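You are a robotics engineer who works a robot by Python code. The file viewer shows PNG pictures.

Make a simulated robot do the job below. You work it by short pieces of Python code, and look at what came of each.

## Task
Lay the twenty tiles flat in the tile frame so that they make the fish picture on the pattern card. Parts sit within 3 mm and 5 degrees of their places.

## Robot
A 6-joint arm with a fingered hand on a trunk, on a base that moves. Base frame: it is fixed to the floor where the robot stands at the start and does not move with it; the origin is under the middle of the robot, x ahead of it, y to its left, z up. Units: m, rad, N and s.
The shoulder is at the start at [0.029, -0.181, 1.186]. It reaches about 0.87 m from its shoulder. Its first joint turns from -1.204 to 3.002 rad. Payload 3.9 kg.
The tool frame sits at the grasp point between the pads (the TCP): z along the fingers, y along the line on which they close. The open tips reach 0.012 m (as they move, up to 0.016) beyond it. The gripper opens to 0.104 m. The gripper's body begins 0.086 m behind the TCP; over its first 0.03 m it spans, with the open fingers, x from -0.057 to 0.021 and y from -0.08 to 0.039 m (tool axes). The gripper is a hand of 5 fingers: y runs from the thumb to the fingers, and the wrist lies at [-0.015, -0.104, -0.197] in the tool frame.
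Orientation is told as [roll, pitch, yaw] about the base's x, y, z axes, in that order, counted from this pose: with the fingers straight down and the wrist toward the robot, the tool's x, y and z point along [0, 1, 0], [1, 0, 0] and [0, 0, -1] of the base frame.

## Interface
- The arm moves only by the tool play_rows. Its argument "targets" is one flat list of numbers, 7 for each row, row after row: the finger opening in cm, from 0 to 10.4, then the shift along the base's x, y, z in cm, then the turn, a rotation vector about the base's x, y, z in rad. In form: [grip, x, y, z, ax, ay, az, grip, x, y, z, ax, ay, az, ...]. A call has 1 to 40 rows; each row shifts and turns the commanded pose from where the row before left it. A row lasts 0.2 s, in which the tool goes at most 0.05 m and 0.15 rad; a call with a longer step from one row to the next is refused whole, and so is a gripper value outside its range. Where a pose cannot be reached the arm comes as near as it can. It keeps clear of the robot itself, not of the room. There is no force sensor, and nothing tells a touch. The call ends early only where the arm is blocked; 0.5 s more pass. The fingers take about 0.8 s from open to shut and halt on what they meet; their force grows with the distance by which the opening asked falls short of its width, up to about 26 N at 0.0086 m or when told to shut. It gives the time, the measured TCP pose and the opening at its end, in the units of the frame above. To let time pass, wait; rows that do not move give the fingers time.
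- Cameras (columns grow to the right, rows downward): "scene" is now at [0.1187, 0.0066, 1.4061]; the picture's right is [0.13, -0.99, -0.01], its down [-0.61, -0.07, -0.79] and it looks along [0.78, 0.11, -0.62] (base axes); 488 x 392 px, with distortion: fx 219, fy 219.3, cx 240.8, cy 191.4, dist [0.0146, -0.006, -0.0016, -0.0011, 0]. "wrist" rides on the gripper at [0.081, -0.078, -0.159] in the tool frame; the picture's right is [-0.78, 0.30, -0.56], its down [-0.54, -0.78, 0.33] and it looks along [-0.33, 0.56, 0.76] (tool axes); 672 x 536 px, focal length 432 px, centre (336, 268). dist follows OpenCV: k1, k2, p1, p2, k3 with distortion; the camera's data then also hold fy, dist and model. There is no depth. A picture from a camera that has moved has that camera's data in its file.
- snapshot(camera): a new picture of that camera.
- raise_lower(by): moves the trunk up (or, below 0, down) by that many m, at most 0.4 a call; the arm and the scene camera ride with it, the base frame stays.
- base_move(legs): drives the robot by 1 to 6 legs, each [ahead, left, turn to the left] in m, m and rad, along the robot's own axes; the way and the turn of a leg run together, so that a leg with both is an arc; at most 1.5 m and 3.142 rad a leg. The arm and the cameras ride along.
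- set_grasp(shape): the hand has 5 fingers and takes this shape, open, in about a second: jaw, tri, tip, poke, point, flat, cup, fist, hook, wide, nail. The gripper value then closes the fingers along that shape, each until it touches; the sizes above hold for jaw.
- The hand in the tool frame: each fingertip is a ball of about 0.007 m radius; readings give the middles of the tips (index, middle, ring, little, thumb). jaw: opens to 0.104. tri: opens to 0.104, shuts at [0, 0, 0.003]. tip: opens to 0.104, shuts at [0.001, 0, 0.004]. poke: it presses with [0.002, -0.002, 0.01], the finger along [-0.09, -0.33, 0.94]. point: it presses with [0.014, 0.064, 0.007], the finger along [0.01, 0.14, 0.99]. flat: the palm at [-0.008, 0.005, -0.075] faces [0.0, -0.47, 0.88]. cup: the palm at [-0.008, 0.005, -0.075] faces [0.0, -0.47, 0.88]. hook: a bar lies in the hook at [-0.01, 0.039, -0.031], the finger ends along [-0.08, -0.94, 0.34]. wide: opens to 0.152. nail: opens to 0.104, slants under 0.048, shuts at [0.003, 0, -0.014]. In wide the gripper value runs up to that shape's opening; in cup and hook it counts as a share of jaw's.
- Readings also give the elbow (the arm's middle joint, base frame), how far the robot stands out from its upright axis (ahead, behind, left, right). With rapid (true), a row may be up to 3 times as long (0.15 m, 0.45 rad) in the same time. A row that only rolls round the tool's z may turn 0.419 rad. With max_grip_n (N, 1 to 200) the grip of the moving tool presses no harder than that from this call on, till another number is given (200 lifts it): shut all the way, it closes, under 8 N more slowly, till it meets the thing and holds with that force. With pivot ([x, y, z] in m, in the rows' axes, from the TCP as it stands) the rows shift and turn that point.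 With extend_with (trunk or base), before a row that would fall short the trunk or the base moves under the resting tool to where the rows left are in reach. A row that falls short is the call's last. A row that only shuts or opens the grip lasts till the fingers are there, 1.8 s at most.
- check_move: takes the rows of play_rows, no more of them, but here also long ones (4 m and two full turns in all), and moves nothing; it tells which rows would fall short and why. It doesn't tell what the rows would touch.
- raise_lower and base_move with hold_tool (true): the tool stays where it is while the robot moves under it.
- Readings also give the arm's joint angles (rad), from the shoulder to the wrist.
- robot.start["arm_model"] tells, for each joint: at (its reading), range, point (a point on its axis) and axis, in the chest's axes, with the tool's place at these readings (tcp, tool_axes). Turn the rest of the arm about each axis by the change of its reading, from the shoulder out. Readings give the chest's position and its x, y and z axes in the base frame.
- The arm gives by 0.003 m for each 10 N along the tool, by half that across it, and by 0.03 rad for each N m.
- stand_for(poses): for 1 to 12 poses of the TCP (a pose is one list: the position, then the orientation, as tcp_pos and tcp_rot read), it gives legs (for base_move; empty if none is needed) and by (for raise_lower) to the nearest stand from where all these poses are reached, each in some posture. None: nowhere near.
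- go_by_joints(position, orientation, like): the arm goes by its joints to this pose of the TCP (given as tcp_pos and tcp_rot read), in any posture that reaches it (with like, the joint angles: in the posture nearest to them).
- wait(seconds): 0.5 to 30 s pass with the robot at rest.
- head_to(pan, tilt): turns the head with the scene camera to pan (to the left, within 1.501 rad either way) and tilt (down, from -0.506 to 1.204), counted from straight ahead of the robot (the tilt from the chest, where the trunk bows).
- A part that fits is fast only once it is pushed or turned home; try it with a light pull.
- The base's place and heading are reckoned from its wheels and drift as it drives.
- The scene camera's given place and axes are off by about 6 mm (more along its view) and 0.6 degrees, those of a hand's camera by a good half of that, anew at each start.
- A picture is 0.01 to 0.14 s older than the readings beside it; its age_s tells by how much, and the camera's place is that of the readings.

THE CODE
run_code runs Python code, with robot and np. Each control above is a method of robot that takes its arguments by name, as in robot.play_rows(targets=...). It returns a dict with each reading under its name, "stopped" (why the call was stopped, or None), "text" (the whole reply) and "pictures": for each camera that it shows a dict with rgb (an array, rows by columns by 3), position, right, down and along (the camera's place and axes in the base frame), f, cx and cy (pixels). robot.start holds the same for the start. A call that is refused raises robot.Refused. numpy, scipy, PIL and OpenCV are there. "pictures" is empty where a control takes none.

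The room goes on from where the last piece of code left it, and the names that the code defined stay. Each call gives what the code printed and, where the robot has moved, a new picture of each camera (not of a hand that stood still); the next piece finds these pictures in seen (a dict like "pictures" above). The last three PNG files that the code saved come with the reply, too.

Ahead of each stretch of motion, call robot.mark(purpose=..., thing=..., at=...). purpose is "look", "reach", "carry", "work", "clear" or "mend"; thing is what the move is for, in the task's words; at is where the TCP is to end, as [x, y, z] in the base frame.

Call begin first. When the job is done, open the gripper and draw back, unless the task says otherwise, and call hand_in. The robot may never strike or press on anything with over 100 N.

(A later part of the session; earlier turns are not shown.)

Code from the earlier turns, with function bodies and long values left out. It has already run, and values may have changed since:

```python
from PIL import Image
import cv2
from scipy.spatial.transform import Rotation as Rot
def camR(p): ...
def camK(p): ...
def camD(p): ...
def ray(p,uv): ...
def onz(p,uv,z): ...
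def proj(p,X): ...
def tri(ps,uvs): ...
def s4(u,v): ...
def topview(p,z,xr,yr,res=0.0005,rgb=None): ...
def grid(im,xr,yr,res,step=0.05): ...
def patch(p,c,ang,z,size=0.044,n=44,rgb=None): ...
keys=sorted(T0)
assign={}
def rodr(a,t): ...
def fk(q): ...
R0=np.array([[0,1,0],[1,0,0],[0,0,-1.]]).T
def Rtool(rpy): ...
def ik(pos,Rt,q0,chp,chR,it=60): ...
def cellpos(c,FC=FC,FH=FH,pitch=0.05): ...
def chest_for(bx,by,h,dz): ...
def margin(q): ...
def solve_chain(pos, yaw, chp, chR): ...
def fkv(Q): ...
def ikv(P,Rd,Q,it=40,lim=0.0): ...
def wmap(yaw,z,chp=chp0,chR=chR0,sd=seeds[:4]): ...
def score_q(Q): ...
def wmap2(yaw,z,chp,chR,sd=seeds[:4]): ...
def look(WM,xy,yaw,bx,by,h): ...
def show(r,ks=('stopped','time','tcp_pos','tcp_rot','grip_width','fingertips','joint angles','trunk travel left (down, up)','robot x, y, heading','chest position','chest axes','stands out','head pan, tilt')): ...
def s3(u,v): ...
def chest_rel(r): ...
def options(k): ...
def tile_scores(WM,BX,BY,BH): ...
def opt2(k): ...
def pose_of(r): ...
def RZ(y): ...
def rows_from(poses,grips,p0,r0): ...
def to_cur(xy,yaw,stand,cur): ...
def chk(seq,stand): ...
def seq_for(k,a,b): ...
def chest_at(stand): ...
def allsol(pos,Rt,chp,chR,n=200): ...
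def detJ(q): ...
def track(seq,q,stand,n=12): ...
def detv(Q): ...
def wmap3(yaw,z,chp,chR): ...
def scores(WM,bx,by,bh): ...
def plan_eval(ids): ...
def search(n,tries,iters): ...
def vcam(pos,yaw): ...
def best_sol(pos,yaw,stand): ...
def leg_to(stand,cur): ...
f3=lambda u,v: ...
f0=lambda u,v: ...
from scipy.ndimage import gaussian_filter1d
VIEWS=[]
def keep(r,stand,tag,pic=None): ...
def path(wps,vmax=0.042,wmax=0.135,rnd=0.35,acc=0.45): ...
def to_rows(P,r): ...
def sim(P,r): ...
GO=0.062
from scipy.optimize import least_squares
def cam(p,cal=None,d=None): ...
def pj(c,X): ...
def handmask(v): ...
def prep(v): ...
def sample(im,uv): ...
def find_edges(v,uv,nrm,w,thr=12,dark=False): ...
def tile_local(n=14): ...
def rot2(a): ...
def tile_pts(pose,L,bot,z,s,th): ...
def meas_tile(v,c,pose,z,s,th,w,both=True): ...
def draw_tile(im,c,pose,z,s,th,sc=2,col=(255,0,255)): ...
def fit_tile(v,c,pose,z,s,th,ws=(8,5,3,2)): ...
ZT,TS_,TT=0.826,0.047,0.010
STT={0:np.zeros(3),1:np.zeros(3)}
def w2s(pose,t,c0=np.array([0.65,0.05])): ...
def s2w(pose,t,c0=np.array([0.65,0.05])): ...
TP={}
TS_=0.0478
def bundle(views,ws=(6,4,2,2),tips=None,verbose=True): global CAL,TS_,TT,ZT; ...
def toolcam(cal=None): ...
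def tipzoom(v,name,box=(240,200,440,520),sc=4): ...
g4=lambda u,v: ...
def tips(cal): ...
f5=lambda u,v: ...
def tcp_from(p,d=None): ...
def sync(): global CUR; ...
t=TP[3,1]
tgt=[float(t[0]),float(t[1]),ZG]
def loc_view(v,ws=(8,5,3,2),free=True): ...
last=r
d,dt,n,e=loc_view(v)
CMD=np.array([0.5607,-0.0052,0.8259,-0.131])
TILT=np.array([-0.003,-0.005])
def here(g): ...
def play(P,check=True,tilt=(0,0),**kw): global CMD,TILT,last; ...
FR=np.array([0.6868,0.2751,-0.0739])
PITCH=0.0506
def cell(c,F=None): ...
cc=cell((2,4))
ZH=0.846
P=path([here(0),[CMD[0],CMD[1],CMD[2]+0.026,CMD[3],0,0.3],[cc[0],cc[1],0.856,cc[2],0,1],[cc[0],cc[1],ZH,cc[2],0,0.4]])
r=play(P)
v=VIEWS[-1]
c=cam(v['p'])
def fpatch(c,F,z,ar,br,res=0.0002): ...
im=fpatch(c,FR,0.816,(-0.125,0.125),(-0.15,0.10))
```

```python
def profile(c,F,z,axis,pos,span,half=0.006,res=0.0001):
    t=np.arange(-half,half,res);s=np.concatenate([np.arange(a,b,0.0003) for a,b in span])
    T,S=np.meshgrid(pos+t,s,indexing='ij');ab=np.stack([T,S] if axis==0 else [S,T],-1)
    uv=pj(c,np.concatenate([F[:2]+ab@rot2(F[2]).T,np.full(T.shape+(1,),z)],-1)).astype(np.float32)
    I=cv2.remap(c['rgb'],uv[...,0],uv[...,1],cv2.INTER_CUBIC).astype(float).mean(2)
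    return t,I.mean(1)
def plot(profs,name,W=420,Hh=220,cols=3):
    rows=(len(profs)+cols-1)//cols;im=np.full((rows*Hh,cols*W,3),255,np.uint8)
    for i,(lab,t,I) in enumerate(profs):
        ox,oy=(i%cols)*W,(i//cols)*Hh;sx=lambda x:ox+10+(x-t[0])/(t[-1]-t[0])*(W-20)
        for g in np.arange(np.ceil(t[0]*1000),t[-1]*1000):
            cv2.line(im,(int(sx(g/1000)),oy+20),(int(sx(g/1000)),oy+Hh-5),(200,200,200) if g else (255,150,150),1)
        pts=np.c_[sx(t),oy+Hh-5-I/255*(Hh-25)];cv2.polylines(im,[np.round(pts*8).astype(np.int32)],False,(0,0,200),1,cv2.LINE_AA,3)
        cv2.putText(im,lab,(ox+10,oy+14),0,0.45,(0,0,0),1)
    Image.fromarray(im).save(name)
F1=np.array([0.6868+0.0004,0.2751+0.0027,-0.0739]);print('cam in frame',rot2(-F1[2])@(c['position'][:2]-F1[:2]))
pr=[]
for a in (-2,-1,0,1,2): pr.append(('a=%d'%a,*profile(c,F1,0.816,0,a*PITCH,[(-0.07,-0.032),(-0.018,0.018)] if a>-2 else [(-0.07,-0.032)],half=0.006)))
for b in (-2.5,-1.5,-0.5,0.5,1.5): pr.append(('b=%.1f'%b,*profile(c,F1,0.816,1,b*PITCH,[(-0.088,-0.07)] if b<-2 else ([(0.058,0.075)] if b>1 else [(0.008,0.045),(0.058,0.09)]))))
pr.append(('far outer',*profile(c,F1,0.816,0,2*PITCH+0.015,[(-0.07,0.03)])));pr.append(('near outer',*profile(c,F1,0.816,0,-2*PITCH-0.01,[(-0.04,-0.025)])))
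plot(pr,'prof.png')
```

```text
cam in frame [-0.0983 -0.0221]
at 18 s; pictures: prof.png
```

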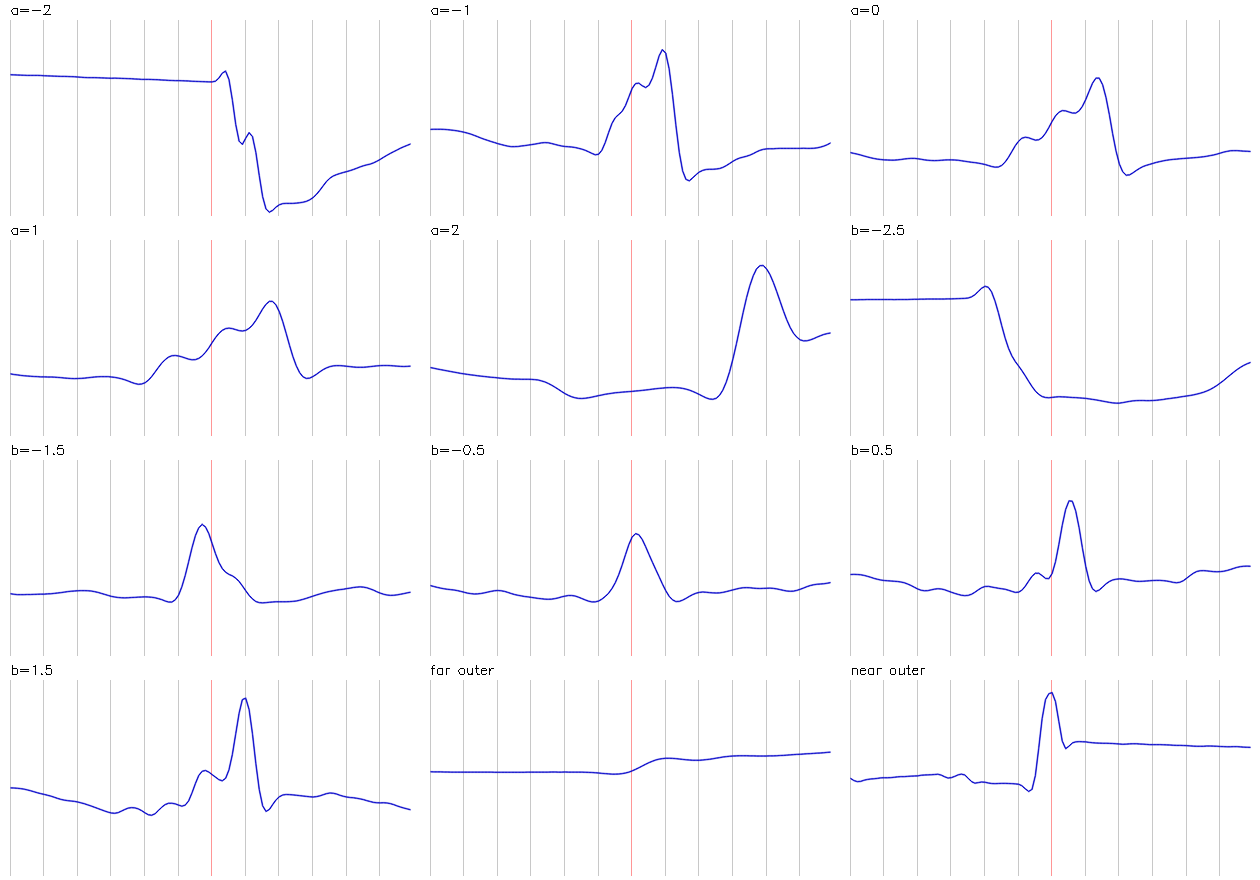

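```python
def fpt(F,ab,z): 
    ab=np.asarray(ab,float);return np.concatenate([F[:2]+ab@rot2(F[2]).T,np.full(ab.shape[:-1]+(1,),z)],-1)
def cell_ab(c): return np.array([1.5-c[0],2-c[1]])
SEG=[]   # axis, line index, from, to, neighbouring cells
for i,a in enumerate((1,0,-1)):
    for j in range(5):
        for h in (0,1): SEG.append((0,a,2-j-0.42+0.44*h,2-j-0.02+0.44*h,[(i,j),(i+1,j)]))
for j,b in enumerate((1.5,0.5,-0.5,-1.5)):
    for i in range(4):
        for h in (0,1): SEG.append((1,b,1.5-i-0.42+0.44*h,1.5-i-0.02+0.44*h,[(i,j),(i,j+1)]))
PLACED={}   # cell -> pose in frame coordinates (m, m, rad)
def held_mask(v,c):
    m=v['m'].copy()
    if v.get('held') is not None:
        Lc=np.array([[1,1],[-1,1],[-1,-1],[1,-1.]])*0.0255
        X=np.vstack([np.c_[Lc,np.zeros(4)],np.c_[Lc,np.full(4,-0.009)]]);Tm=v['held']
        uv=pj(toolcam(),X@Tm[:3,:3].T+Tm[:3,3]);cv2.fillConvexPoly(m,cv2.convexHull(uv.astype(np.int32)),1)
    return m
def meas_ribs(v,c,F,zr,pitch,half,placed=()):
    prep(v);m=held_mask(v,c);out=[];t=np.arange(-half-0.001,half+0.001,0.0001)
    cf=rot2(-F[2])@(c['position'][:2]-F[:2])
    for ax,pos,s0,s1,nb in SEG:
        sg=np.sign(pos*pitch-cf[ax]);tn=abs(pos*pitch-cf[ax])/(c['position'][2]-zr)
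        nearc=nb[1] if sg>0 else nb[0];farc=nb[0] if sg>0 else nb[1]
        if nearc in placed or farc in placed: continue
        s=np.linspace(s0,s1,40)*pitch;T,S=np.meshgrid(pos*pitch+t,s,indexing='ij');X=fpt(F,np.stack([T,S] if ax==0 else [S,T],-1),zr)
        if ((X-c['position'])@c['R'][2]).min()<0.05: continue
        uv=pj(c,X)
        if uv.min()<2 or uv[...,0].max()>669 or uv[...,1].max()>533 or sample(m,uv).any(): continue
        I=cv2.remap(c['rgb'],uv[...,0].astype(np.float32),uv[...,1].astype(np.float32),cv2.INTER_CUBIC).astype(float).mean(2).mean(1)
        I=gaussian_filter1d(I,1.5);k=10+I[10:-10].argmax()
        far=I[k:k+10].min() if sg>0 else I[k-10:k+1].min()
        if k in(10,len(I)-11) or I[k]-far<15: continue
        tt=t[k]+0.0001*0.5*(I[k-1]-I[k+1])/(I[k-1]-2*I[k]+I[k+1])
        sm=(s0+s1)/2*pitch;ab=np.array([pos*pitch+tt,sm] if ax==0 else [sm,pos*pitch+tt]);e=pj(c,fpt(F,ab,zr))
        tg=pj(c,fpt(F,ab+(np.array([0,.001]) if ax==0 else np.array([.001,0])),zr))-e;n=np.array([tg[1],-tg[0]]);n/=np.linalg.norm(n)
        out.append([*([pos,(s0+s1)/2] if ax==0 else [(s0+s1)/2,pos]),*e,*n,ax])
    return np.array(out).reshape(-1,7)
def Tm_of(x):  # tile top centre in the tool frame; tile z points up (against the tool's z)
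    T=np.eye(4);T[:3,:3]=Rot.from_rotvec(x[3:6]).as_matrix()@R0.T;T[:3,3]=x[:3];return T
def fit_held(v,x0,ws=(6,4,2,2),sig=(.004,.004,.001,.02,.02,.06),name=None):
    prep(v);c=toolcam();x=np.array(x0,float);x0=x.copy();TLh,TNh=tile_local(40)
    for w in ws:
        T=Tm_of(x);O=[]
        X=np.c_[TLh*TS_/2,np.zeros(len(TLh))];N=np.c_[TNh,np.zeros(len(TLh))];Xw=X@T[:3,:3].T+T[:3,3];Nw=N@T[:3,:3].T
        face=((c['position']-Xw)*Nw).sum(1)
        for bot,sel in ((0,np.ones(len(X),bool)),(1,face>0.03)):
            if bot and w>2: continue
            Xl=X[sel]-[0,0,bot*TT];Xs=Xl@T[:3,:3].T+T[:3,3];uv=pj(c,Xs);tg=pj(c,Xs+0.001*np.cross(T[:3,2],Nw[sel]))-uv
            n=np.c_[tg[:,1],-tg[:,0]];n/=np.linalg.norm(n,axis=1)[:,None];n*=np.sign(((pj(c,Xs+0.001*Nw[sel])-uv)*n).sum(1))[:,None]
            e,ok=find_edges(v,uv,n,w,thr=6);O.append(np.c_[Xl,e,n,np.full(len(e),1-0.5*bot)][ok])
        O=np.vstack(O)
        def f(x):
            T=Tm_of(x);return ((pj(c,O[:,:3]@T[:3,:3].T+T[:3,3])-O[:,3:5])*O[:,5:7]).sum(1)
        def g(x):
            e=f(x);sc=max(0.4,w/4);return np.r_[np.sign(e)*np.sqrt(np.log1p((e/sc)**2))*sc*O[:,7]/1.0,(x-x0)/sig]
        x=least_squares(g,x,x_scale=[1e-3]*3+[2e-2]*3).x
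    e=f(x);v['held']=Tm_of(x);v['hx']=x
    print('held mm',(x[:3]*1000).round(2),'deg',np.degrees(x[3:]).round(2),'n',len(e),'inl',(abs(e)<0.7).sum(),'med',np.median(abs(e)).round(2))
    if name:
        x0_,y0_,sc=230,260,5;im=cv2.resize(v['p']['rgb'][y0_:450,x0_:410],None,fx=sc,fy=sc,interpolation=cv2.INTER_CUBIC)
        Lc=np.array([[1,1],[-1,1],[-1,-1],[1,-1.]])*TS_/2;T=v['held']
        for z in (0,-TT):
            uv=(pj(c,np.c_[Lc,np.full(4,z)]@T[:3,:3].T+T[:3,3])-[x0_,y0_]+.5)*sc-.5;cv2.polylines(im,[np.round(uv*16).astype(np.int32)],True,(255,0,255),1,cv2.LINE_AA,4)
        for o in O: cv2.circle(im,tuple(int(a) for a in (o[3:5]-[x0_,y0_]+.5)*sc),2,(0,255,0),-1)
        Image.fromarray(im).save(name)
    return x
vs,vh=VIEWS[-2],VIEWS[-1]
xs_=fit_held(vs,[0,0,0.8261-ZT,0,0,0],sig=(.004,.004,.003,.05,.05,.06));print(0.8261-ZT)
xh=fit_held(vh,xs_,sig=(.004,.004,.003,.05,.05,.06),name='held.png')
for v in (VIEWS[2],vh):
    c=cam(v['p'],d=v['d']);F=F1.copy();pt_=0.051
    if v is VIEWS[2]: F=np.array([0.6868,0.2751,-0.0739]);pt_=0.0506
    for half in (0.003,0.002,0.0012):
        o=meas_ribs(v,c,F,0.818,pt_,half)
        f=lambda x:((pj(c,fpt(x[:3],o[:,:2]*x[3],0.818))-o[:,2:4])*o[:,4:6]).sum(1)
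        rr=least_squares(f,np.r_[F,pt_],loss='cauchy',f_scale=0.4,x_scale=1e-3);F,pt_=rr.x[:3],rr.x[3]
    print(v['tag'],F,pt_*1000,len(o),np.median(abs(rr.fun)),c['position'])
```

```text
held mm [ 0.94 -0.92  2.1 ] deg [0.59 0.79 0.13] n 109 inl 107 med 0.12
0.00273740400020428
held mm [ 0.55 -1.06  3.15] deg [ 0.22  1.59 -0.02] n 109 inl 107 med 0.14
ready [ 0.6858  0.2743 -0.0754] 50.38836644908362 56 0.05126730693984656 [0.4237 0.0192 1.1154]
over24 [ 0.6875  0.2779 -0.0757] 50.490658510360326 35 0.1248570940273617 [0.5875 0.263  1.0032]
at 18 s; pictures: held.png
```

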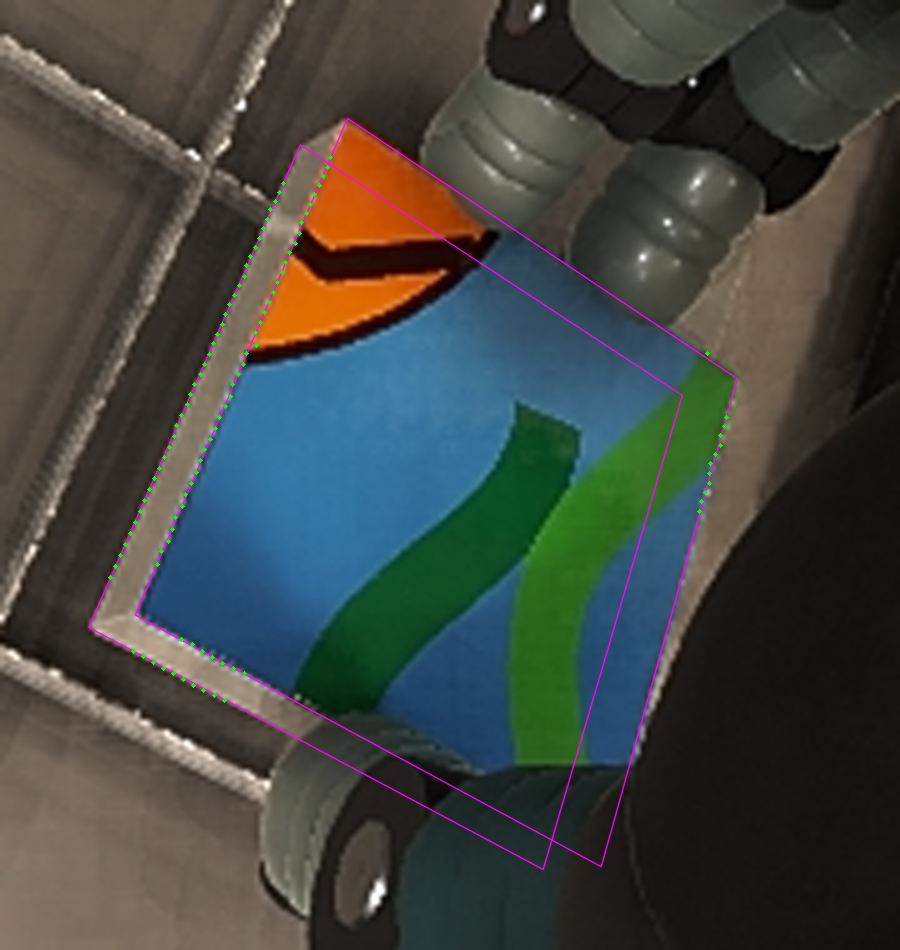

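```python
def shutmask():
    m=np.ones((536,672),np.uint8)
    q=lambda u,v:(int(round(230+u/5)),int(round(260+v/5)))
    poly=[(0,0),(672,0),(672,285),(590,238),(500,178),(436,182),(372,204),(335,240),(318,262),q(395,130),q(410,215),q(560,330),q(690,370),q(700,310),q(790,330),q(790,430),q(715,520),q(672,640),q(640,715),q(520,740),q(400,690),q(290,690),q(265,745),q(235,850),(285,470),(350,500),(400,498),(445,468),(490,452),(520,536),(0,536)]
    cv2.fillPoly(m,[np.array(poly)],0);return m
SHUT=shutmask()
def prep(v):
    if 'f' not in v:
        v['f']=cv2.GaussianBlur(v['p']['rgb'].astype(np.float32),(0,0),0.6);v['m']=SHUT if v['r']['grip_width']<0.049 else handmask(v)
for v in (vs,vh): v['m']=SHUT
xs_=fit_held(vs,[0,0,0.0027,0,0,0],sig=(.004,.004,.003,.05,.05,.06))
xh=fit_held(vh,xs_,sig=(.004,.004,.003,.05,.05,.06),name='held.png')
PITCH=0.0506;ZR=0.817;FR=np.array([0.6873,0.2759,-0.0756]);HR=0.0035
def loc_frame(v,F,halves=(0.004,0.002,0.0012),sig=(.004,.004,.002,.002,.002,.01)):
    d=np.zeros(6)
    for half in halves:
        c=cam(v['p'],d=d);o=meas_ribs(v,c,F,ZR,PITCH,half,PLACED)
        X=fpt(F,o[:,:2]*PITCH,ZR)
        f=lambda x:((pj(cam(v['p'],d=x),X)-o[:,2:4])*o[:,4:6]).sum(1)
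        def g(x):
            e=f(x);sc=max(0.3,half*300);return np.r_[np.sign(e)*np.sqrt(np.log1p((e/sc)**2))*sc/0.25,x/sig]
        rr=least_squares(g,d,x_scale=1e-3);d=rr.x
    e=f(d);print('frame fit d',(d*1000).round(1),'n',len(e),'med',np.median(abs(e)).round(2));v['d']=d;v['ribs']=o;return d
def true_tcp(v):
    c=cam(v['p'],d=v['d']);tc=toolcam();Rt=c['R'].T@tc['R'];return c['position']-Rt@tc['position'],Rt
def held_world(v):
    p,Rt=true_tcp(v);T=v['held'];R=Rt@T[:3,:3];top=p+Rt@T[:3,3];return top,R
loc_frame(vh,FR);p,Rt=true_tcp(vh);print('tcp',p,Rot.from_matrix(Rt@R0.T).as_euler('xyz'),'cmd',CMD)
top,R=held_world(vh);print('tile top',top,'bottom',top-R[:,2]*TT,Rot.from_matrix(R).as_euler('xyz'),'cell',cell((2,4)))
```

```text
held mm [ 0.7  -0.75  2.7 ] deg [0.65 0.5  0.19] n 141 inl 140 med 0.14
held mm [ 0.52 -1.01  3.13] deg [ 0.39  1.27 -0.11] n 140 inl 136 med 0.12
frame fit d [-0.5 -1.6 -0.7 -2.3 -0.4 -0.1] n 36 med 0.07
tcp [0.654  0.1761 0.8464] [ 0.0001 -0.     -0.0728] cmd [ 0.6541  0.176   0.846  -0.0739]
tile top [0.653  0.1766 0.8433] bottom [0.653  0.1768 0.8348] [ 0.0223  0.0067 -0.0708] cell [ 0.6544  0.1769 -0.0756]
at 18 s; pictures: held.png
```

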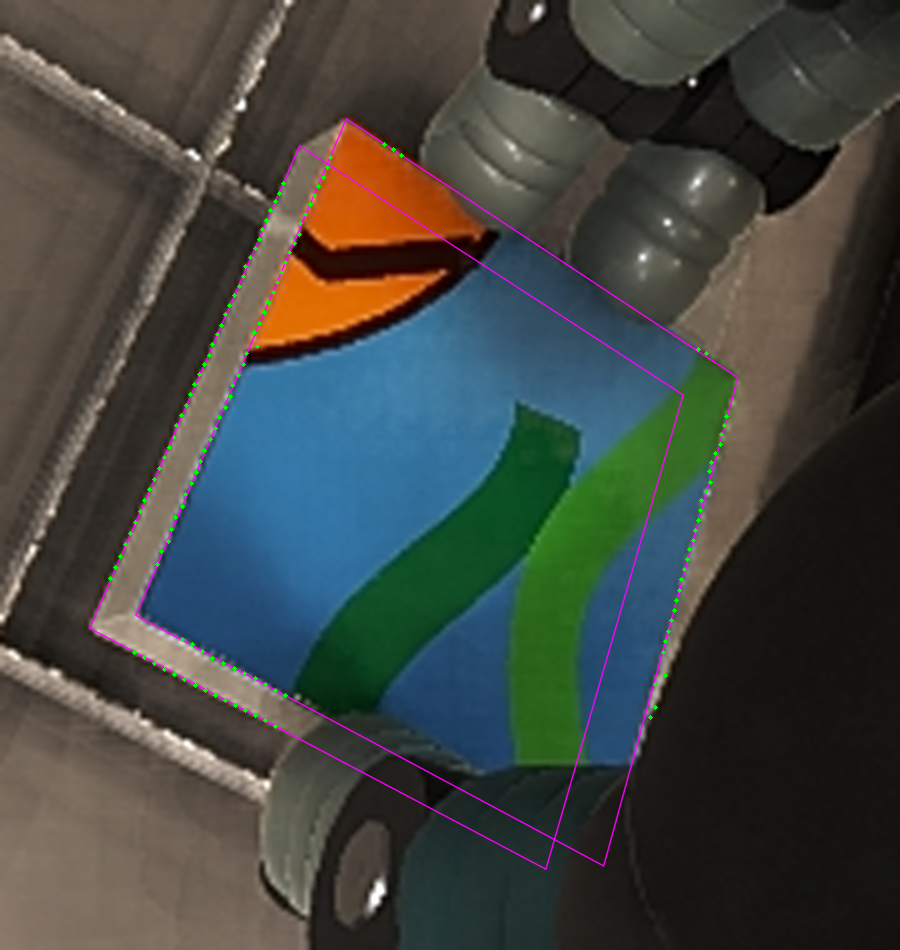

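```python
def place_target(v,c,zb,off=(0,0)):
    top,R=held_world(v);bot=top-R[:,2]*TT*0.7;cc=cell(c);p,Rt=true_tcp(v)
    yaw=np.arctan2(R[1,0],R[0,0]);dy=(cc[2]-yaw+np.pi/4)%(np.pi/2)-np.pi/4
    o=rot2(CMD[3])@np.array(off)
    d=np.r_[cc[:2]+o-bot[:2],zb-(top[2]-TT)]
    print('correction mm',(d*1000).round(2),'yaw',round(dy,4),'true-cmd',((p-CMD[:3])*1000).round(1))
    return np.r_[CMD[:3]+d,CMD[3]+dy]
g=place_target(vh,(2,4),ZR+0.0002)
P=path([here(0),[g[0],g[1],g[2]+0.009,g[3],0,0.25],[*g,0,0.12]]);print(P)
r=play(P);v=keep(r,1,'low24');v['tray']=[];v['d']=np.zeros(6)
fit_held(v,xh,sig=(.004,.004,.003,.05,.05,.06),name='held.png');loc_frame(v,FR);place_target(v,(2,4),ZR+0.0002);
```

```text
correction mm [  1.41   0.12 -17.65] yaw -0.0048 true-cmd [-0.1  0.   0.4]
[[ 0.6548  0.1761  0.8416 -0.0763  0.    ]
 [ 0.6555  0.1762  0.835  -0.0786  0.    ]
 [ 0.6555  0.1762  0.8306 -0.0787  0.    ]
 [ 0.6555  0.1762  0.8284 -0.0787  0.    ]]
stopped None t 19.9 n 4 pos [0.6535 0.1759 0.8285] err mm [-2.  -0.3  0.1] rot err [0.001 0.001 0.006] w 0.0422 tips [[9.0, 27.4, 3.7], [-9.7, 28.3, 4.0], [-0.1, -31.1, 3.4]]
held mm [ 0.74 -1.19  2.54] deg [0.66 0.98 0.04] n 137 inl 119 med 0.15
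frame fit d [ 0.3 -1.1  0.4 -0.  -2.6 -0.6] n 32 med 0.09
correction mm [ 1.4   1.2  -0.92] yaw -0.002 true-cmd [-1.3 -1.4  0.8]
at 20 s; pictures: scene, wrist, held.png
```

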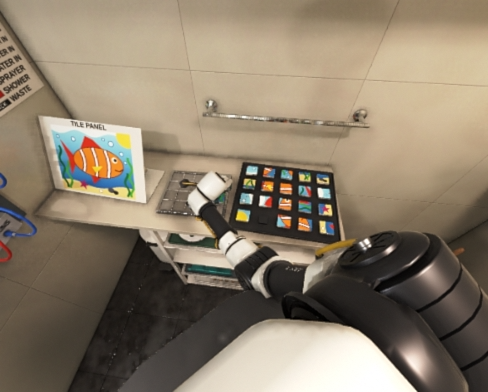

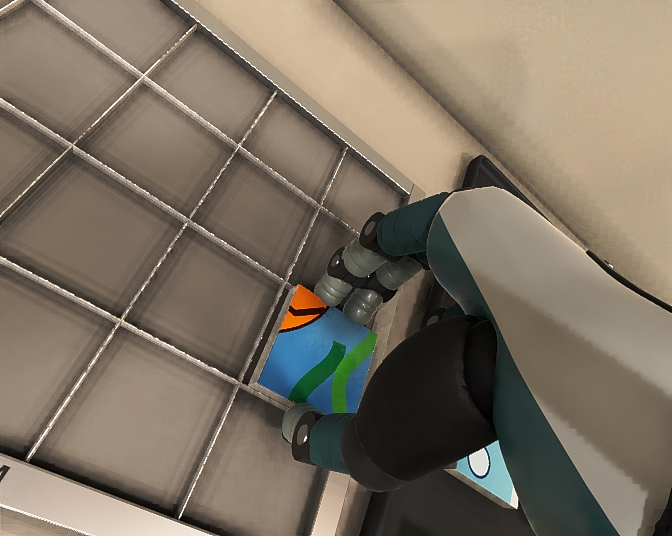

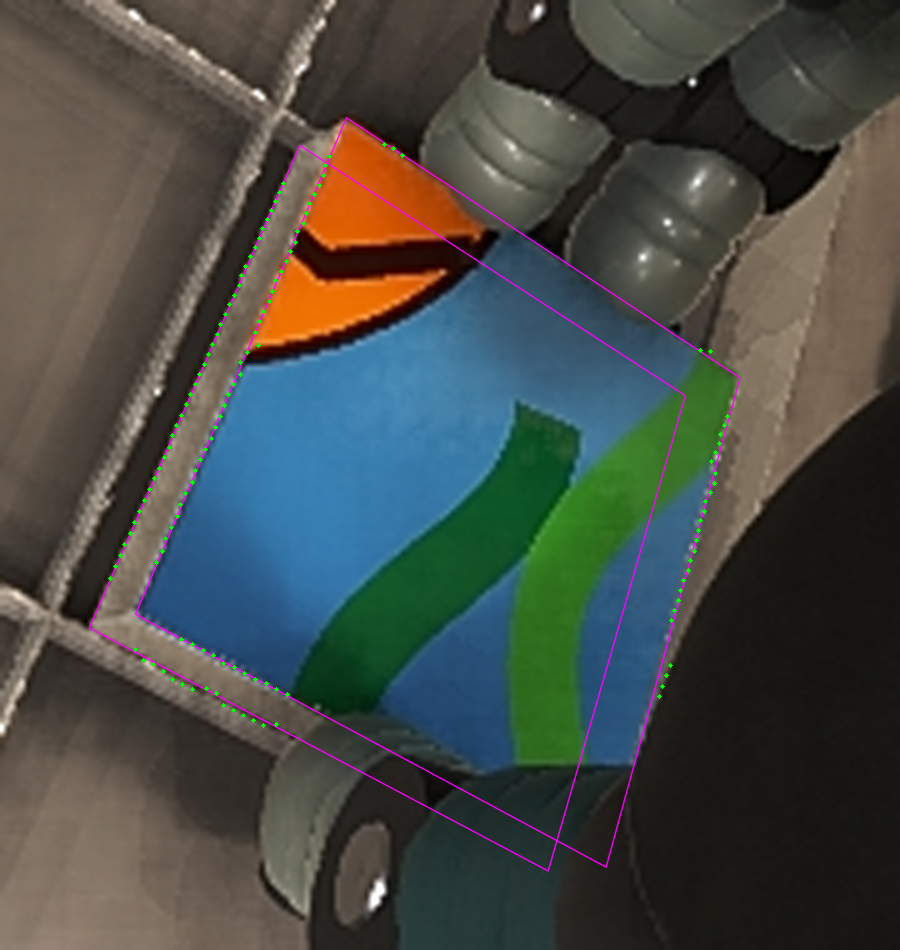

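```python
g=place_target(v,(2,4),ZR+0.0004)
r=play(np.array([[*g,0]]));v=keep(r,1,'low24b');v['tray']=[];v['d']=np.zeros(6)
fit_held(v,xh,sig=(.004,.004,.0004,.01,.01,.06),name='held.png');loc_frame(v,FR);place_target(v,(2,4),ZR+0.0002);
```

```text
correction mm [ 1.4   1.2  -0.72] yaw -0.002 true-cmd [-1.3 -1.4  0.8]
stopped None t 20.6 n 1 pos [0.656  0.1767 0.8286] err mm [-0.9 -0.7  1. ] rot err [ 0.004  0.002 -0.003] w 0.0422 tips [[9.0, 27.4, 3.7], [-9.7, 28.3, 4.0], [-0.1, -31.1, 3.4]]
held mm [ 0.56 -0.98  3.03] deg [0.45 1.03 0.02] n 138 inl 133 med 0.14
frame fit d [-1.  -1.1 -1.2 -1.2 -1.3  1.5] n 31 med 0.09
correction mm [0.11 0.61 1.08] yaw 0.0066 true-cmd [-1.6 -1.8 -0. ]
at 21 s; pictures: scene, wrist, held.png
```

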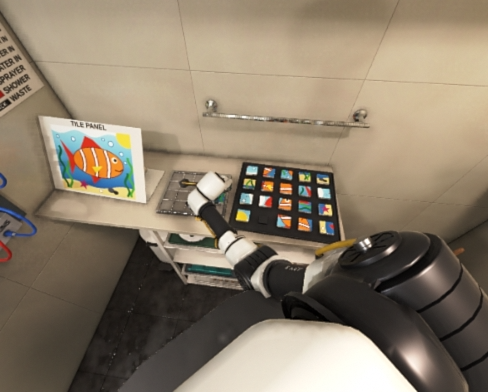

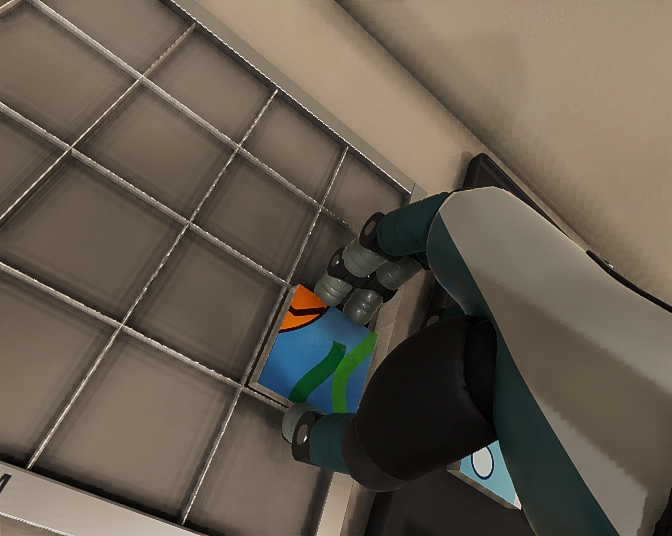

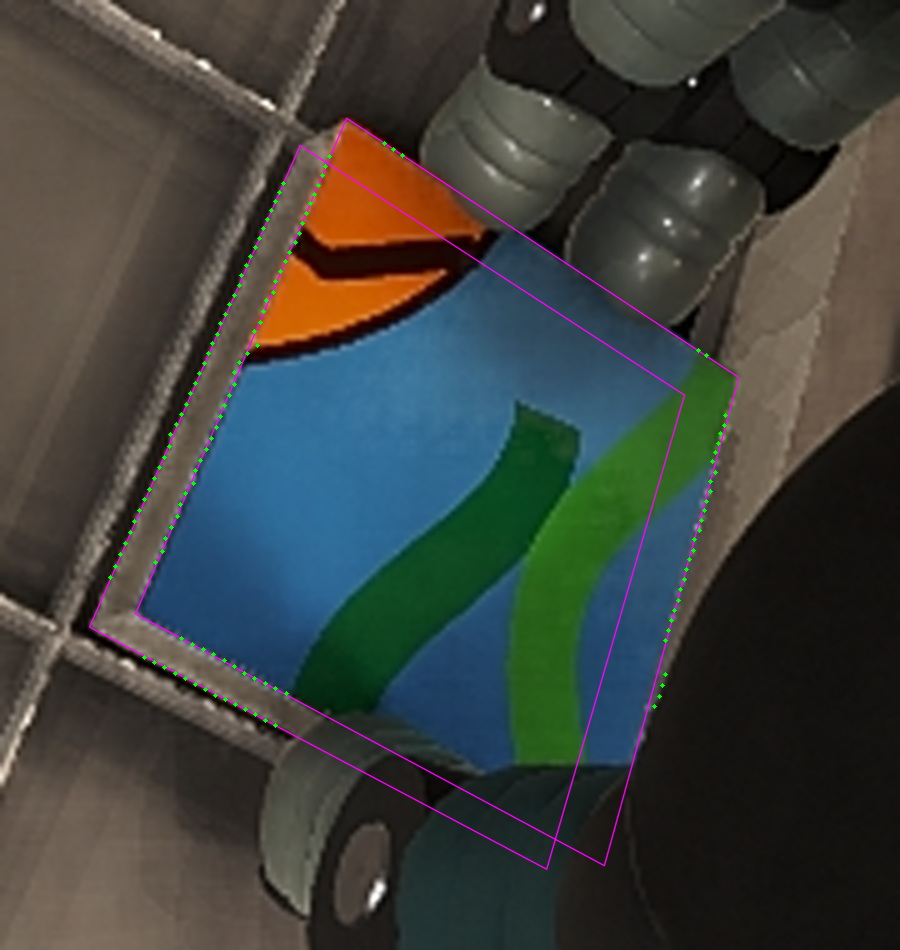

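```python
def release(d=(0,0,0,0),widths=(0.042,0.045,0.048,0.051,0.056)):
    g=CMD+np.array(d);return play(np.array([[*g,w] for w in widths]),check=False)
robot.mark(purpose='clear',thing='tile for row 3, column 5',at=[float(a) for a in CMD[:3]])
r=release((0,0.0004,0,0));v=keep(r,1,'rel24');v['tray']=[];v['d']=np.zeros(6)
prep(v);v['m']=SHUT&handmask(v)|0
x=fit_held(v,xh+[0,0,0.002,0,0,0],sig=(.004,.004,.003,.05,.05,.06),name='held.png');loc_frame(v,FR)
top,R=held_world(v);print(top,Rot.from_matrix(R).as_euler('xyz'),cell((2,4)))
```

```text
stopped None t 22.6 n 5 pos [0.6559 0.1771 0.829 ] err mm [-1.  -0.6  1.4] rot err [0.001 0.003 0.001] w 0.0549 tips [[8.9, 35.1, 4.4], [-9.3, 34.7, 4.3], [0.0, -36.3, 2.8]]
held mm [ 0.74 -0.83  7.9 ] deg [ 0.65  0.18 -0.57] n 180 inl 172 med 0.14
frame fit d [-0.9 -0.9 -0.3  0.1 -2.1 -2.4] n 31 med 0.07
[0.6544 0.1769 0.821 ] [ 0.0049  0.0123 -0.0719] [ 0.6544  0.1769 -0.0756]
at 23 s; pictures: scene, wrist, held.png
```

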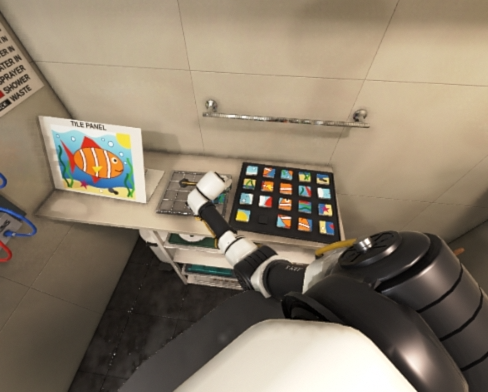

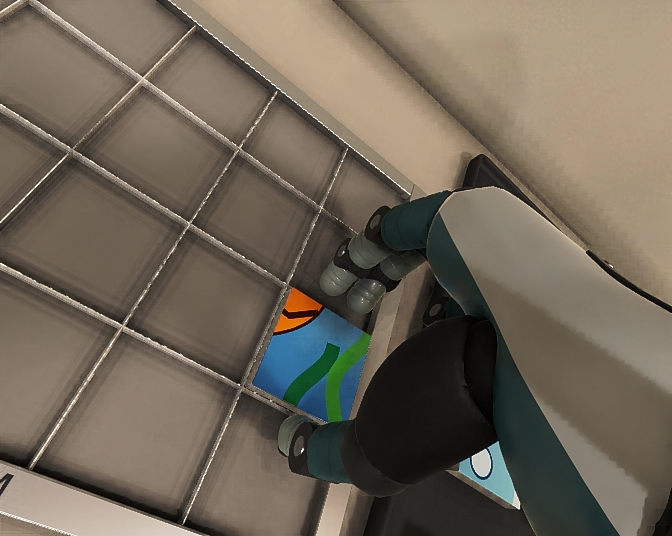

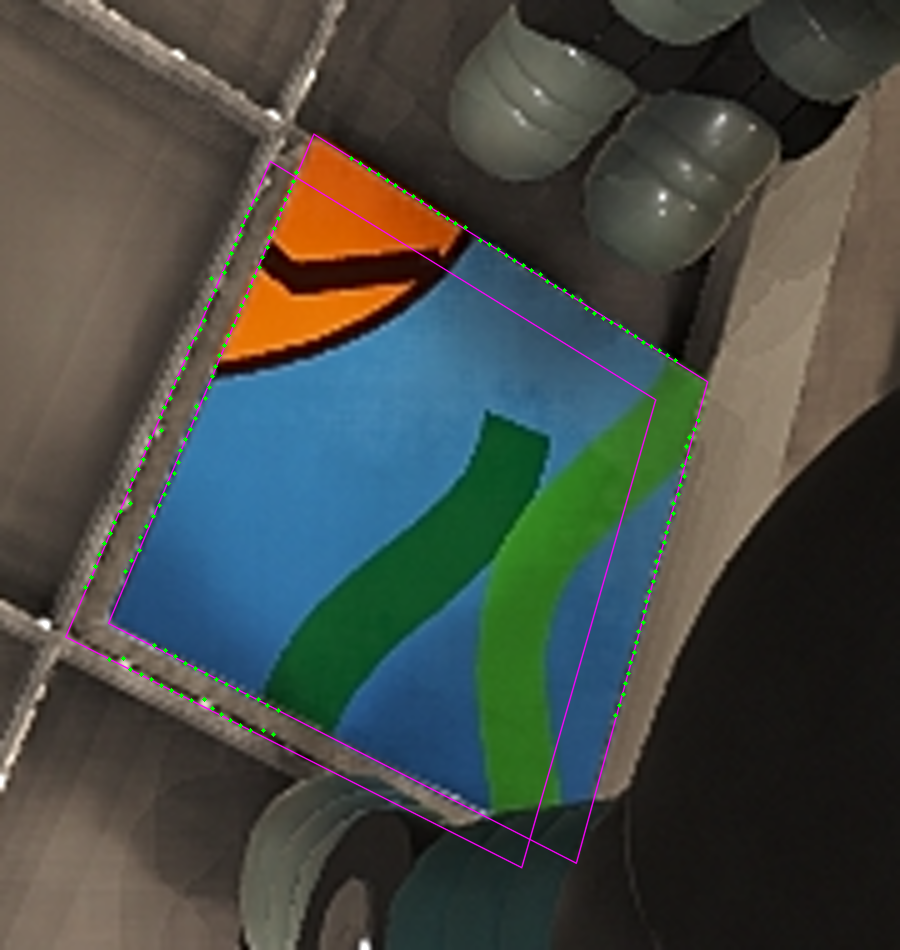

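```python
PITCH=0.0509;ZR=0.816;ZP=0.821;FR=np.array([0.6876,0.2758,-0.0756])
loc_frame(v,FR);top,R=held_world(v);print(top,cell((2,4)))
def reg_placed(v,c):
    top,R=held_world(v);ab=rot2(-FR[2])@(top[:2]-FR[:2]);yaw=(np.arctan2(R[1,0],R[0,0])-FR[2]+np.pi/4)%(np.pi/2)-np.pi/4
    PLACED[c]=np.r_[ab,yaw];print('placed',c,'off mm',((ab-cell_ab(c)*PITCH)*1000).round(2),'yaw deg',np.degrees(yaw).round(2),'top z',top[2].round(4),'tilt deg',np.degrees(R[:2,2]).round(2))
reg_placed(v,(2,4))
TRAY=[k for k in keys if k!=(3,1)]
ZG=0.826;ZV=0.858
def simseq(ws,stand=None,q=None):
    if stand is None: chp=np.array(last['chest position']);chR=np.array(last['chest axes']).T
    else: chp,chR=chest_at(stand)
    W=np.array(ws,float)
    if q is None:
        s=[q for q in allsol(W[0,:3],Rtool([0,0,W[0,3]]),chp,chR,40) if q[5]<0 and detJ(q)<0 and q[1]<1.6]
        if not s: return 'no'
        q=s[0]
    o=[]
    for A,B in zip(W[:-1],W[1:]):
        n=int(max(np.linalg.norm(B[:3]-A[:3])/0.04,abs(B[3]-A[3])/0.15))+1
        for s in np.linspace(0,1,n+1)[1:]:
            w=A+(B-A)*s;q2,e=ik(w[:3],Rtool([0,0,w[3]]),q,chp,chR,it=15);o.append((e,margin(q2),detJ(q2),q2[3],abs(q2-q).max()));q=q2
            if e>2e-3: return 'no'
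    o=np.array(o);return 'm%.2f det%.3f el%.2f dq%.2f'%(o[:,1].min(),o[:,2].max(),o[:,3].min(),o[:,4].max())
def job_seq(k,a,b,c=None):
    t=TP[k];cc=cell(assign[k][0] if c is None else c);ya=t[2]+a*np.pi/2;yb=cc[2]+b*np.pi/2
    return [[t[0],t[1],ZG,ya],[t[0],t[1],ZV,ya],[cc[0],cc[1],ZV,yb],[cc[0],cc[1],ZG,yb]]
for k in TRAY:
    print(k,assign[k],[(o,simseq(job_seq(k,*o))) for o in (options(k) or [(0,0),(0,1)])])
```

```text
frame fit d [-1.2 -1.1 -0.3  0.1 -2.1 -2.4] n 31 med 0.07
[0.6541 0.1767 0.821 ] [ 0.6545  0.1762 -0.0756]
placed (2, 4) off mm [-0.46  0.44] yaw deg 0.21 top z 0.821 tilt deg [ 0.69 -0.33]
(0, 0) ((0, 1), 2) [((0, 0), 'no'), ((0, 1), 'no')]
(0, 1) ((2, 1), 3) [((0, -1), 'no')]
(0, 2) ((1, 4), 2) [((0, 0), 'm0.44 det-0.021 el0.86 dq0.18'), ((0, 1), 'no')]
(0, 3) ((3, 4), 0) [((0, 0), 'm0.29 det-0.017 el0.96 dq0.17')]
(0, 4) ((3, 3), 0) [((0, 0), 'm0.22 det-0.013 el0.90 dq0.20')]
(1, 0) ((3, 0), 2) [((-1, 1), 'no'), ((1, -1), 'no')]
(1, 1) ((2, 2), 1) [((-1, 0), 'no'), ((0, 1), 'no')]
(1, 2) ((1, 2), 1) [((-1, 0), 'no'), ((0, 1), 'no')]
(1, 3) ((1, 0), 0) [((-1, -1), 'no'), ((0, 0), 'no'), ((1, 1), 'no')]
(1, 4) ((0, 0), 3) [((0, -1), 'no'), ((1, 0), 'no')]
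(2, 0) ((0, 3), 1) [((-1, 0), 'no'), ((0, 1), 'no')]
(2, 1) ((0, 2), 3) [((0, -1), 'no'), ((1, 0), 'no')]
(2, 2) ((1, 3), 3) [((0, -1), 'no'), ((1, 0), 'm0.37 det-0.018 el0.58 dq0.25')]
(2, 3) ((2, 0), 3) [((0, -1), 'no'), ((1, 0), 'no')]
(2, 4) ((3, 1), 3) [((0, -1), 'no'), ((1, 0), 'm0.13 det-0.008 el0.55 dq0.36')]
(3, 0) ((0, 4), 2) [((-1, 1), 'no'), ((1, -1), 'no')]
(3, 2) ((1, 1), 3) [((0, -1), 'no'), ((1, 0), 'no')]
(3, 3) ((2, 3), 3) [((0, -1), 'no'), ((1, 0), 'm0.28 det-0.002 el0.91 dq0.68')]
(3, 4) ((3, 2), 1) [((-1, 0), 'm0.09 det-0.016 el0.88 dq0.20'), ((0, 1), 'no')]
at 23 s; pictures: none, as the robot has not moved
```

```python
STAND=1
def name_of(k): c=assign[k][0];return 'tile for row %d, column %d'%(c[0]+1,c[1]+1)
def view(r,tag,tray=True):
    v=keep(r,STAND,tag);v['tray']=list(TRAY) if tray else [];v['d']=np.zeros(6);v['cmd']=CMD.copy();return v
def tile_now(k): return w2s(TP[k],STT[STAND])
def approach(k,a,via=None,zv=None,zend=None):
    zv=ZV if zv is None else zv;t=tile_now(k);y=t[2]+a*np.pi/2;g0=max(last['grip_width'],0.056);ze=ZG+0.0005 if zend is None else zend
    wp=[here(g0)]
    if CMD[2]<zv-0.005: wp+=[[CMD[0],CMD[1],zv,CMD[3],g0,0.4]]
    if via is not None: wp+=[[*w,GO,1] for w in via]
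    wp+=[[t[0],t[1],zv,y,GO,1],[t[0],t[1],ze,y,GO,0.3]]
    P=path(wp);print(sim(P,last))
    robot.mark(purpose='reach',thing=name_of(k),at=[float(t[0]),float(t[1]),ZG])
    r=play(P);v=view(r,'down%d%d'%k);return v
def check_pick(v,k):
    prep(v)
    if len(v['tray'])>1:
        try:
            d,dt,n,e=loc_view(v,ws=(6,4,2,2));v['d']=d;print('tray fit d',(d*1000).round(1),n,round(e,2))
        except Exception as ex: print('tray fit failed',ex)
    p,Rt=true_tcp(v);t=tile_now(k);e=Rot.from_matrix(Rt@R0.T).as_euler('xyz');dy=(t[2]-e[2]+np.pi/4)%(np.pi/2)-np.pi/4
    d=np.r_[t[:2]-p[:2],ZT+0.0027-p[2],dy];print('pick error mm',(d[:3]*1000).round(1),'yaw',round(dy,3),'tilt',e[:2].round(3),'true-cmd',((p-CMD[:3])*1000).round(1));return d
v=approach((2,2),1);d=check_pick(v,(2,2))
```

```text
ik err 0.0000, margin 0.38, det -0.0177, max dq 0.23, wrist max x 0.625 z 1.055 max y 0.171
stopped None t 26.4 n 17 pos [ 0.6278 -0.0953  0.8268] err mm [-2.2 -0.8  0.3] rot err [-0.002 -0.005  0.004] w 0.0611 tips [[8.4, 37.5, 4.1], [-8.7, 38.1, 5.1], [-0.5, -38.2, 2.5]]
tray fit d [ 0.6 -0.4 -0.1  3.   1.1  1.3] 378 0.15
pick error mm [ 1.8  0.6 -0.8] yaw -0.006 tilt [-0.    -0.008] true-cmd [-1.8 -0.6  0.3]
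at 26 s; pictures: scene, wrist
```

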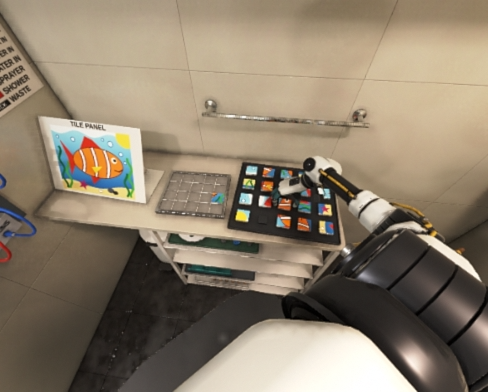

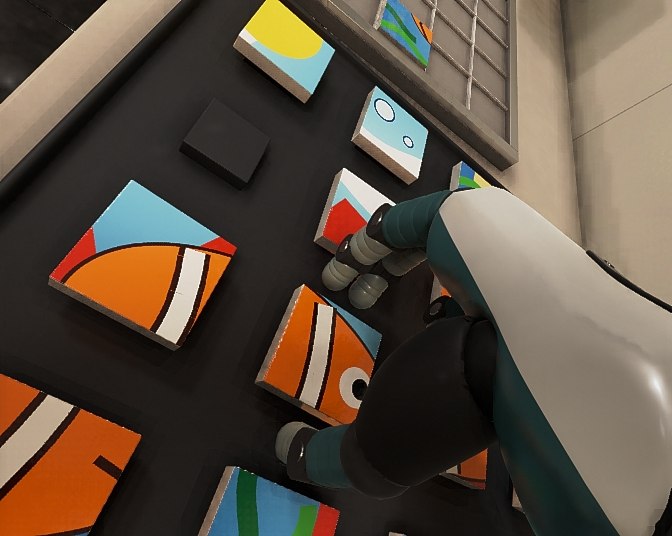

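```python
def grasp(k,d):
    global HX
    g=CMD+d
    if np.abs(d[:3]).max()>0.0007:
        P=np.array([[*g,0.056],[*g,0]])
    else: P=np.array([[*CMD,0]])
    r=play(P,check=False,max_grip_n=8)
    if k in TRAY: TRAY.remove(k)
    v=view(r,'shut%d%d'%k);HX=fit_held(v,[0,-0.001,0.0027,0,0,0],sig=(.004,.004,.002,.02,.02,.06))
    if not 0.039<r['grip_width']<0.047: raise RuntimeError('grip width')
    return v
def zrel(c,b):
    """height of the tile's underside at release: the fingertips must clear what lies beside the pocket"""
    nb=[(c[0]-1,c[1]),(c[0]+1,c[1])] if b==0 else [(c[0],c[1]-1),(c[0],c[1]+1)]
    z=ZR+0.0005
    for n in nb:
        if n in PLACED: z=max(z,ZP+0.0004)
        elif not(0<=n[0]<4 and 0<=n[1]<5): z=max(z,ZR+0.003)
    return z
def carry(k,c,b,via=None,zv=None,gap=0.004):
    zv=ZV if zv is None else zv;cc=cell(c);y=cc[2]+b*np.pi/2+HX[5]
    o=(Rtool([0,0,y])@np.r_[HX[:2],0])[:2];xy=cc[:2]-o;zh=ZP+gap+TT+HX[2]
    wp=[here(0)]
    if CMD[2]<zv-0.005: wp+=[[CMD[0],CMD[1],zv,CMD[3],0,0.3]]
    if via is not None: wp+=[[*w,0,1] for w in via]
    wp+=[[*xy,zv,y,0,1],[*xy,zh,y,0,0.25]]
    P=path(wp);print(sim(P,last))
    robot.mark(purpose='carry',thing=name_of(k),at=[float(xy[0]),float(xy[1]),float(zrel(c,b)+TT+HX[2])])
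    r=play(P);return look_place(r,c,b,'over')
def look_place(r,c,b,tag,sig=(.004,.004,.001,.02,.02,.06)):
    global HX
    v=view(r,tag+'%d%d'%c,tray=False);x=fit_held(v,HX,sig=sig,name='held.png');loc_frame(v,FR)
    if tag=='over': HX=x
    v['g']=place_target(v,c,zrel(c,b));return v
def overlay(v,name='ov.png',sc=2):
    c=cam(v['p'],d=v['d']);im=cv2.resize(v['p']['rgb'],None,fx=sc,fy=sc,interpolation=cv2.INTER_CUBIC)
    for o in v.get('ribs',[]): cv2.circle(im,tuple(int(a) for a in (o[2:4]+.5)*sc),3,(0,255,0),-1)
    for i in range(5):
        for j in range(6):
            X=fpt(FR,np.array([2-i,2.5-j])*PITCH,ZR)
            if (X-c['position'])@c['R'][2]>0.03: cv2.drawMarker(im,tuple(int(a) for a in (pj(c,X)+.5)*sc),(255,0,0),cv2.MARKER_CROSS,10,1)
    for cc,ps in PLACED.items(): draw_tile(im,c,np.r_[fpt(FR,ps[:2],0)[:2],ps[2]+FR[2]],ZP,TS_,TT,sc)
    Image.fromarray(im).save(name)
v=grasp((2,2),d);v=carry((2,2),(1,3),0);overlay(v)
```

```text
stopped None t 28.5 n 2 pos [ 0.6292 -0.0931  0.8276] err mm [-2.6  0.8  1.9] rot err [-0.003  0.001  0.001] w 0.044 tips [[8.4, 29.3, 4.0], [-7.5, 29.3, 4.4], [-0.2, -29.0, 2.4]]
held mm [0.05 0.74 3.16] deg [ 0.27  1.12 -0.72] n 138 inl 98 med 0.31
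ik err 0.0000, margin 0.37, det -0.0187, max dq 0.22, wrist max x 0.627 z 1.055 max y 0.217
stopped None t 33.0 n 17 pos [0.7068 0.2225 0.8383] err mm [-1.6 -0.6  1.7] rot err [-0.     0.     0.003] w 0.044 tips [[8.4, 29.3, 4.0], [-7.5, 29.3, 4.4], [-0.2, -29.0, 2.4]]
held mm [0.33 0.54 3.34] deg [ 0.28  1.54 -0.12] n 141 inl 135 med 0.12
frame fit d [-0.2 -0.6 -0.4 -1.2 -0.1  0. ] n 25 med 0.06
correction mm [ 2.02  0.98 -9.71] yaw 0.0076 true-cmd [-1.8 -1.4  1.4]
at 33 s; pictures: scene, wrist, held.png, ov.png
```

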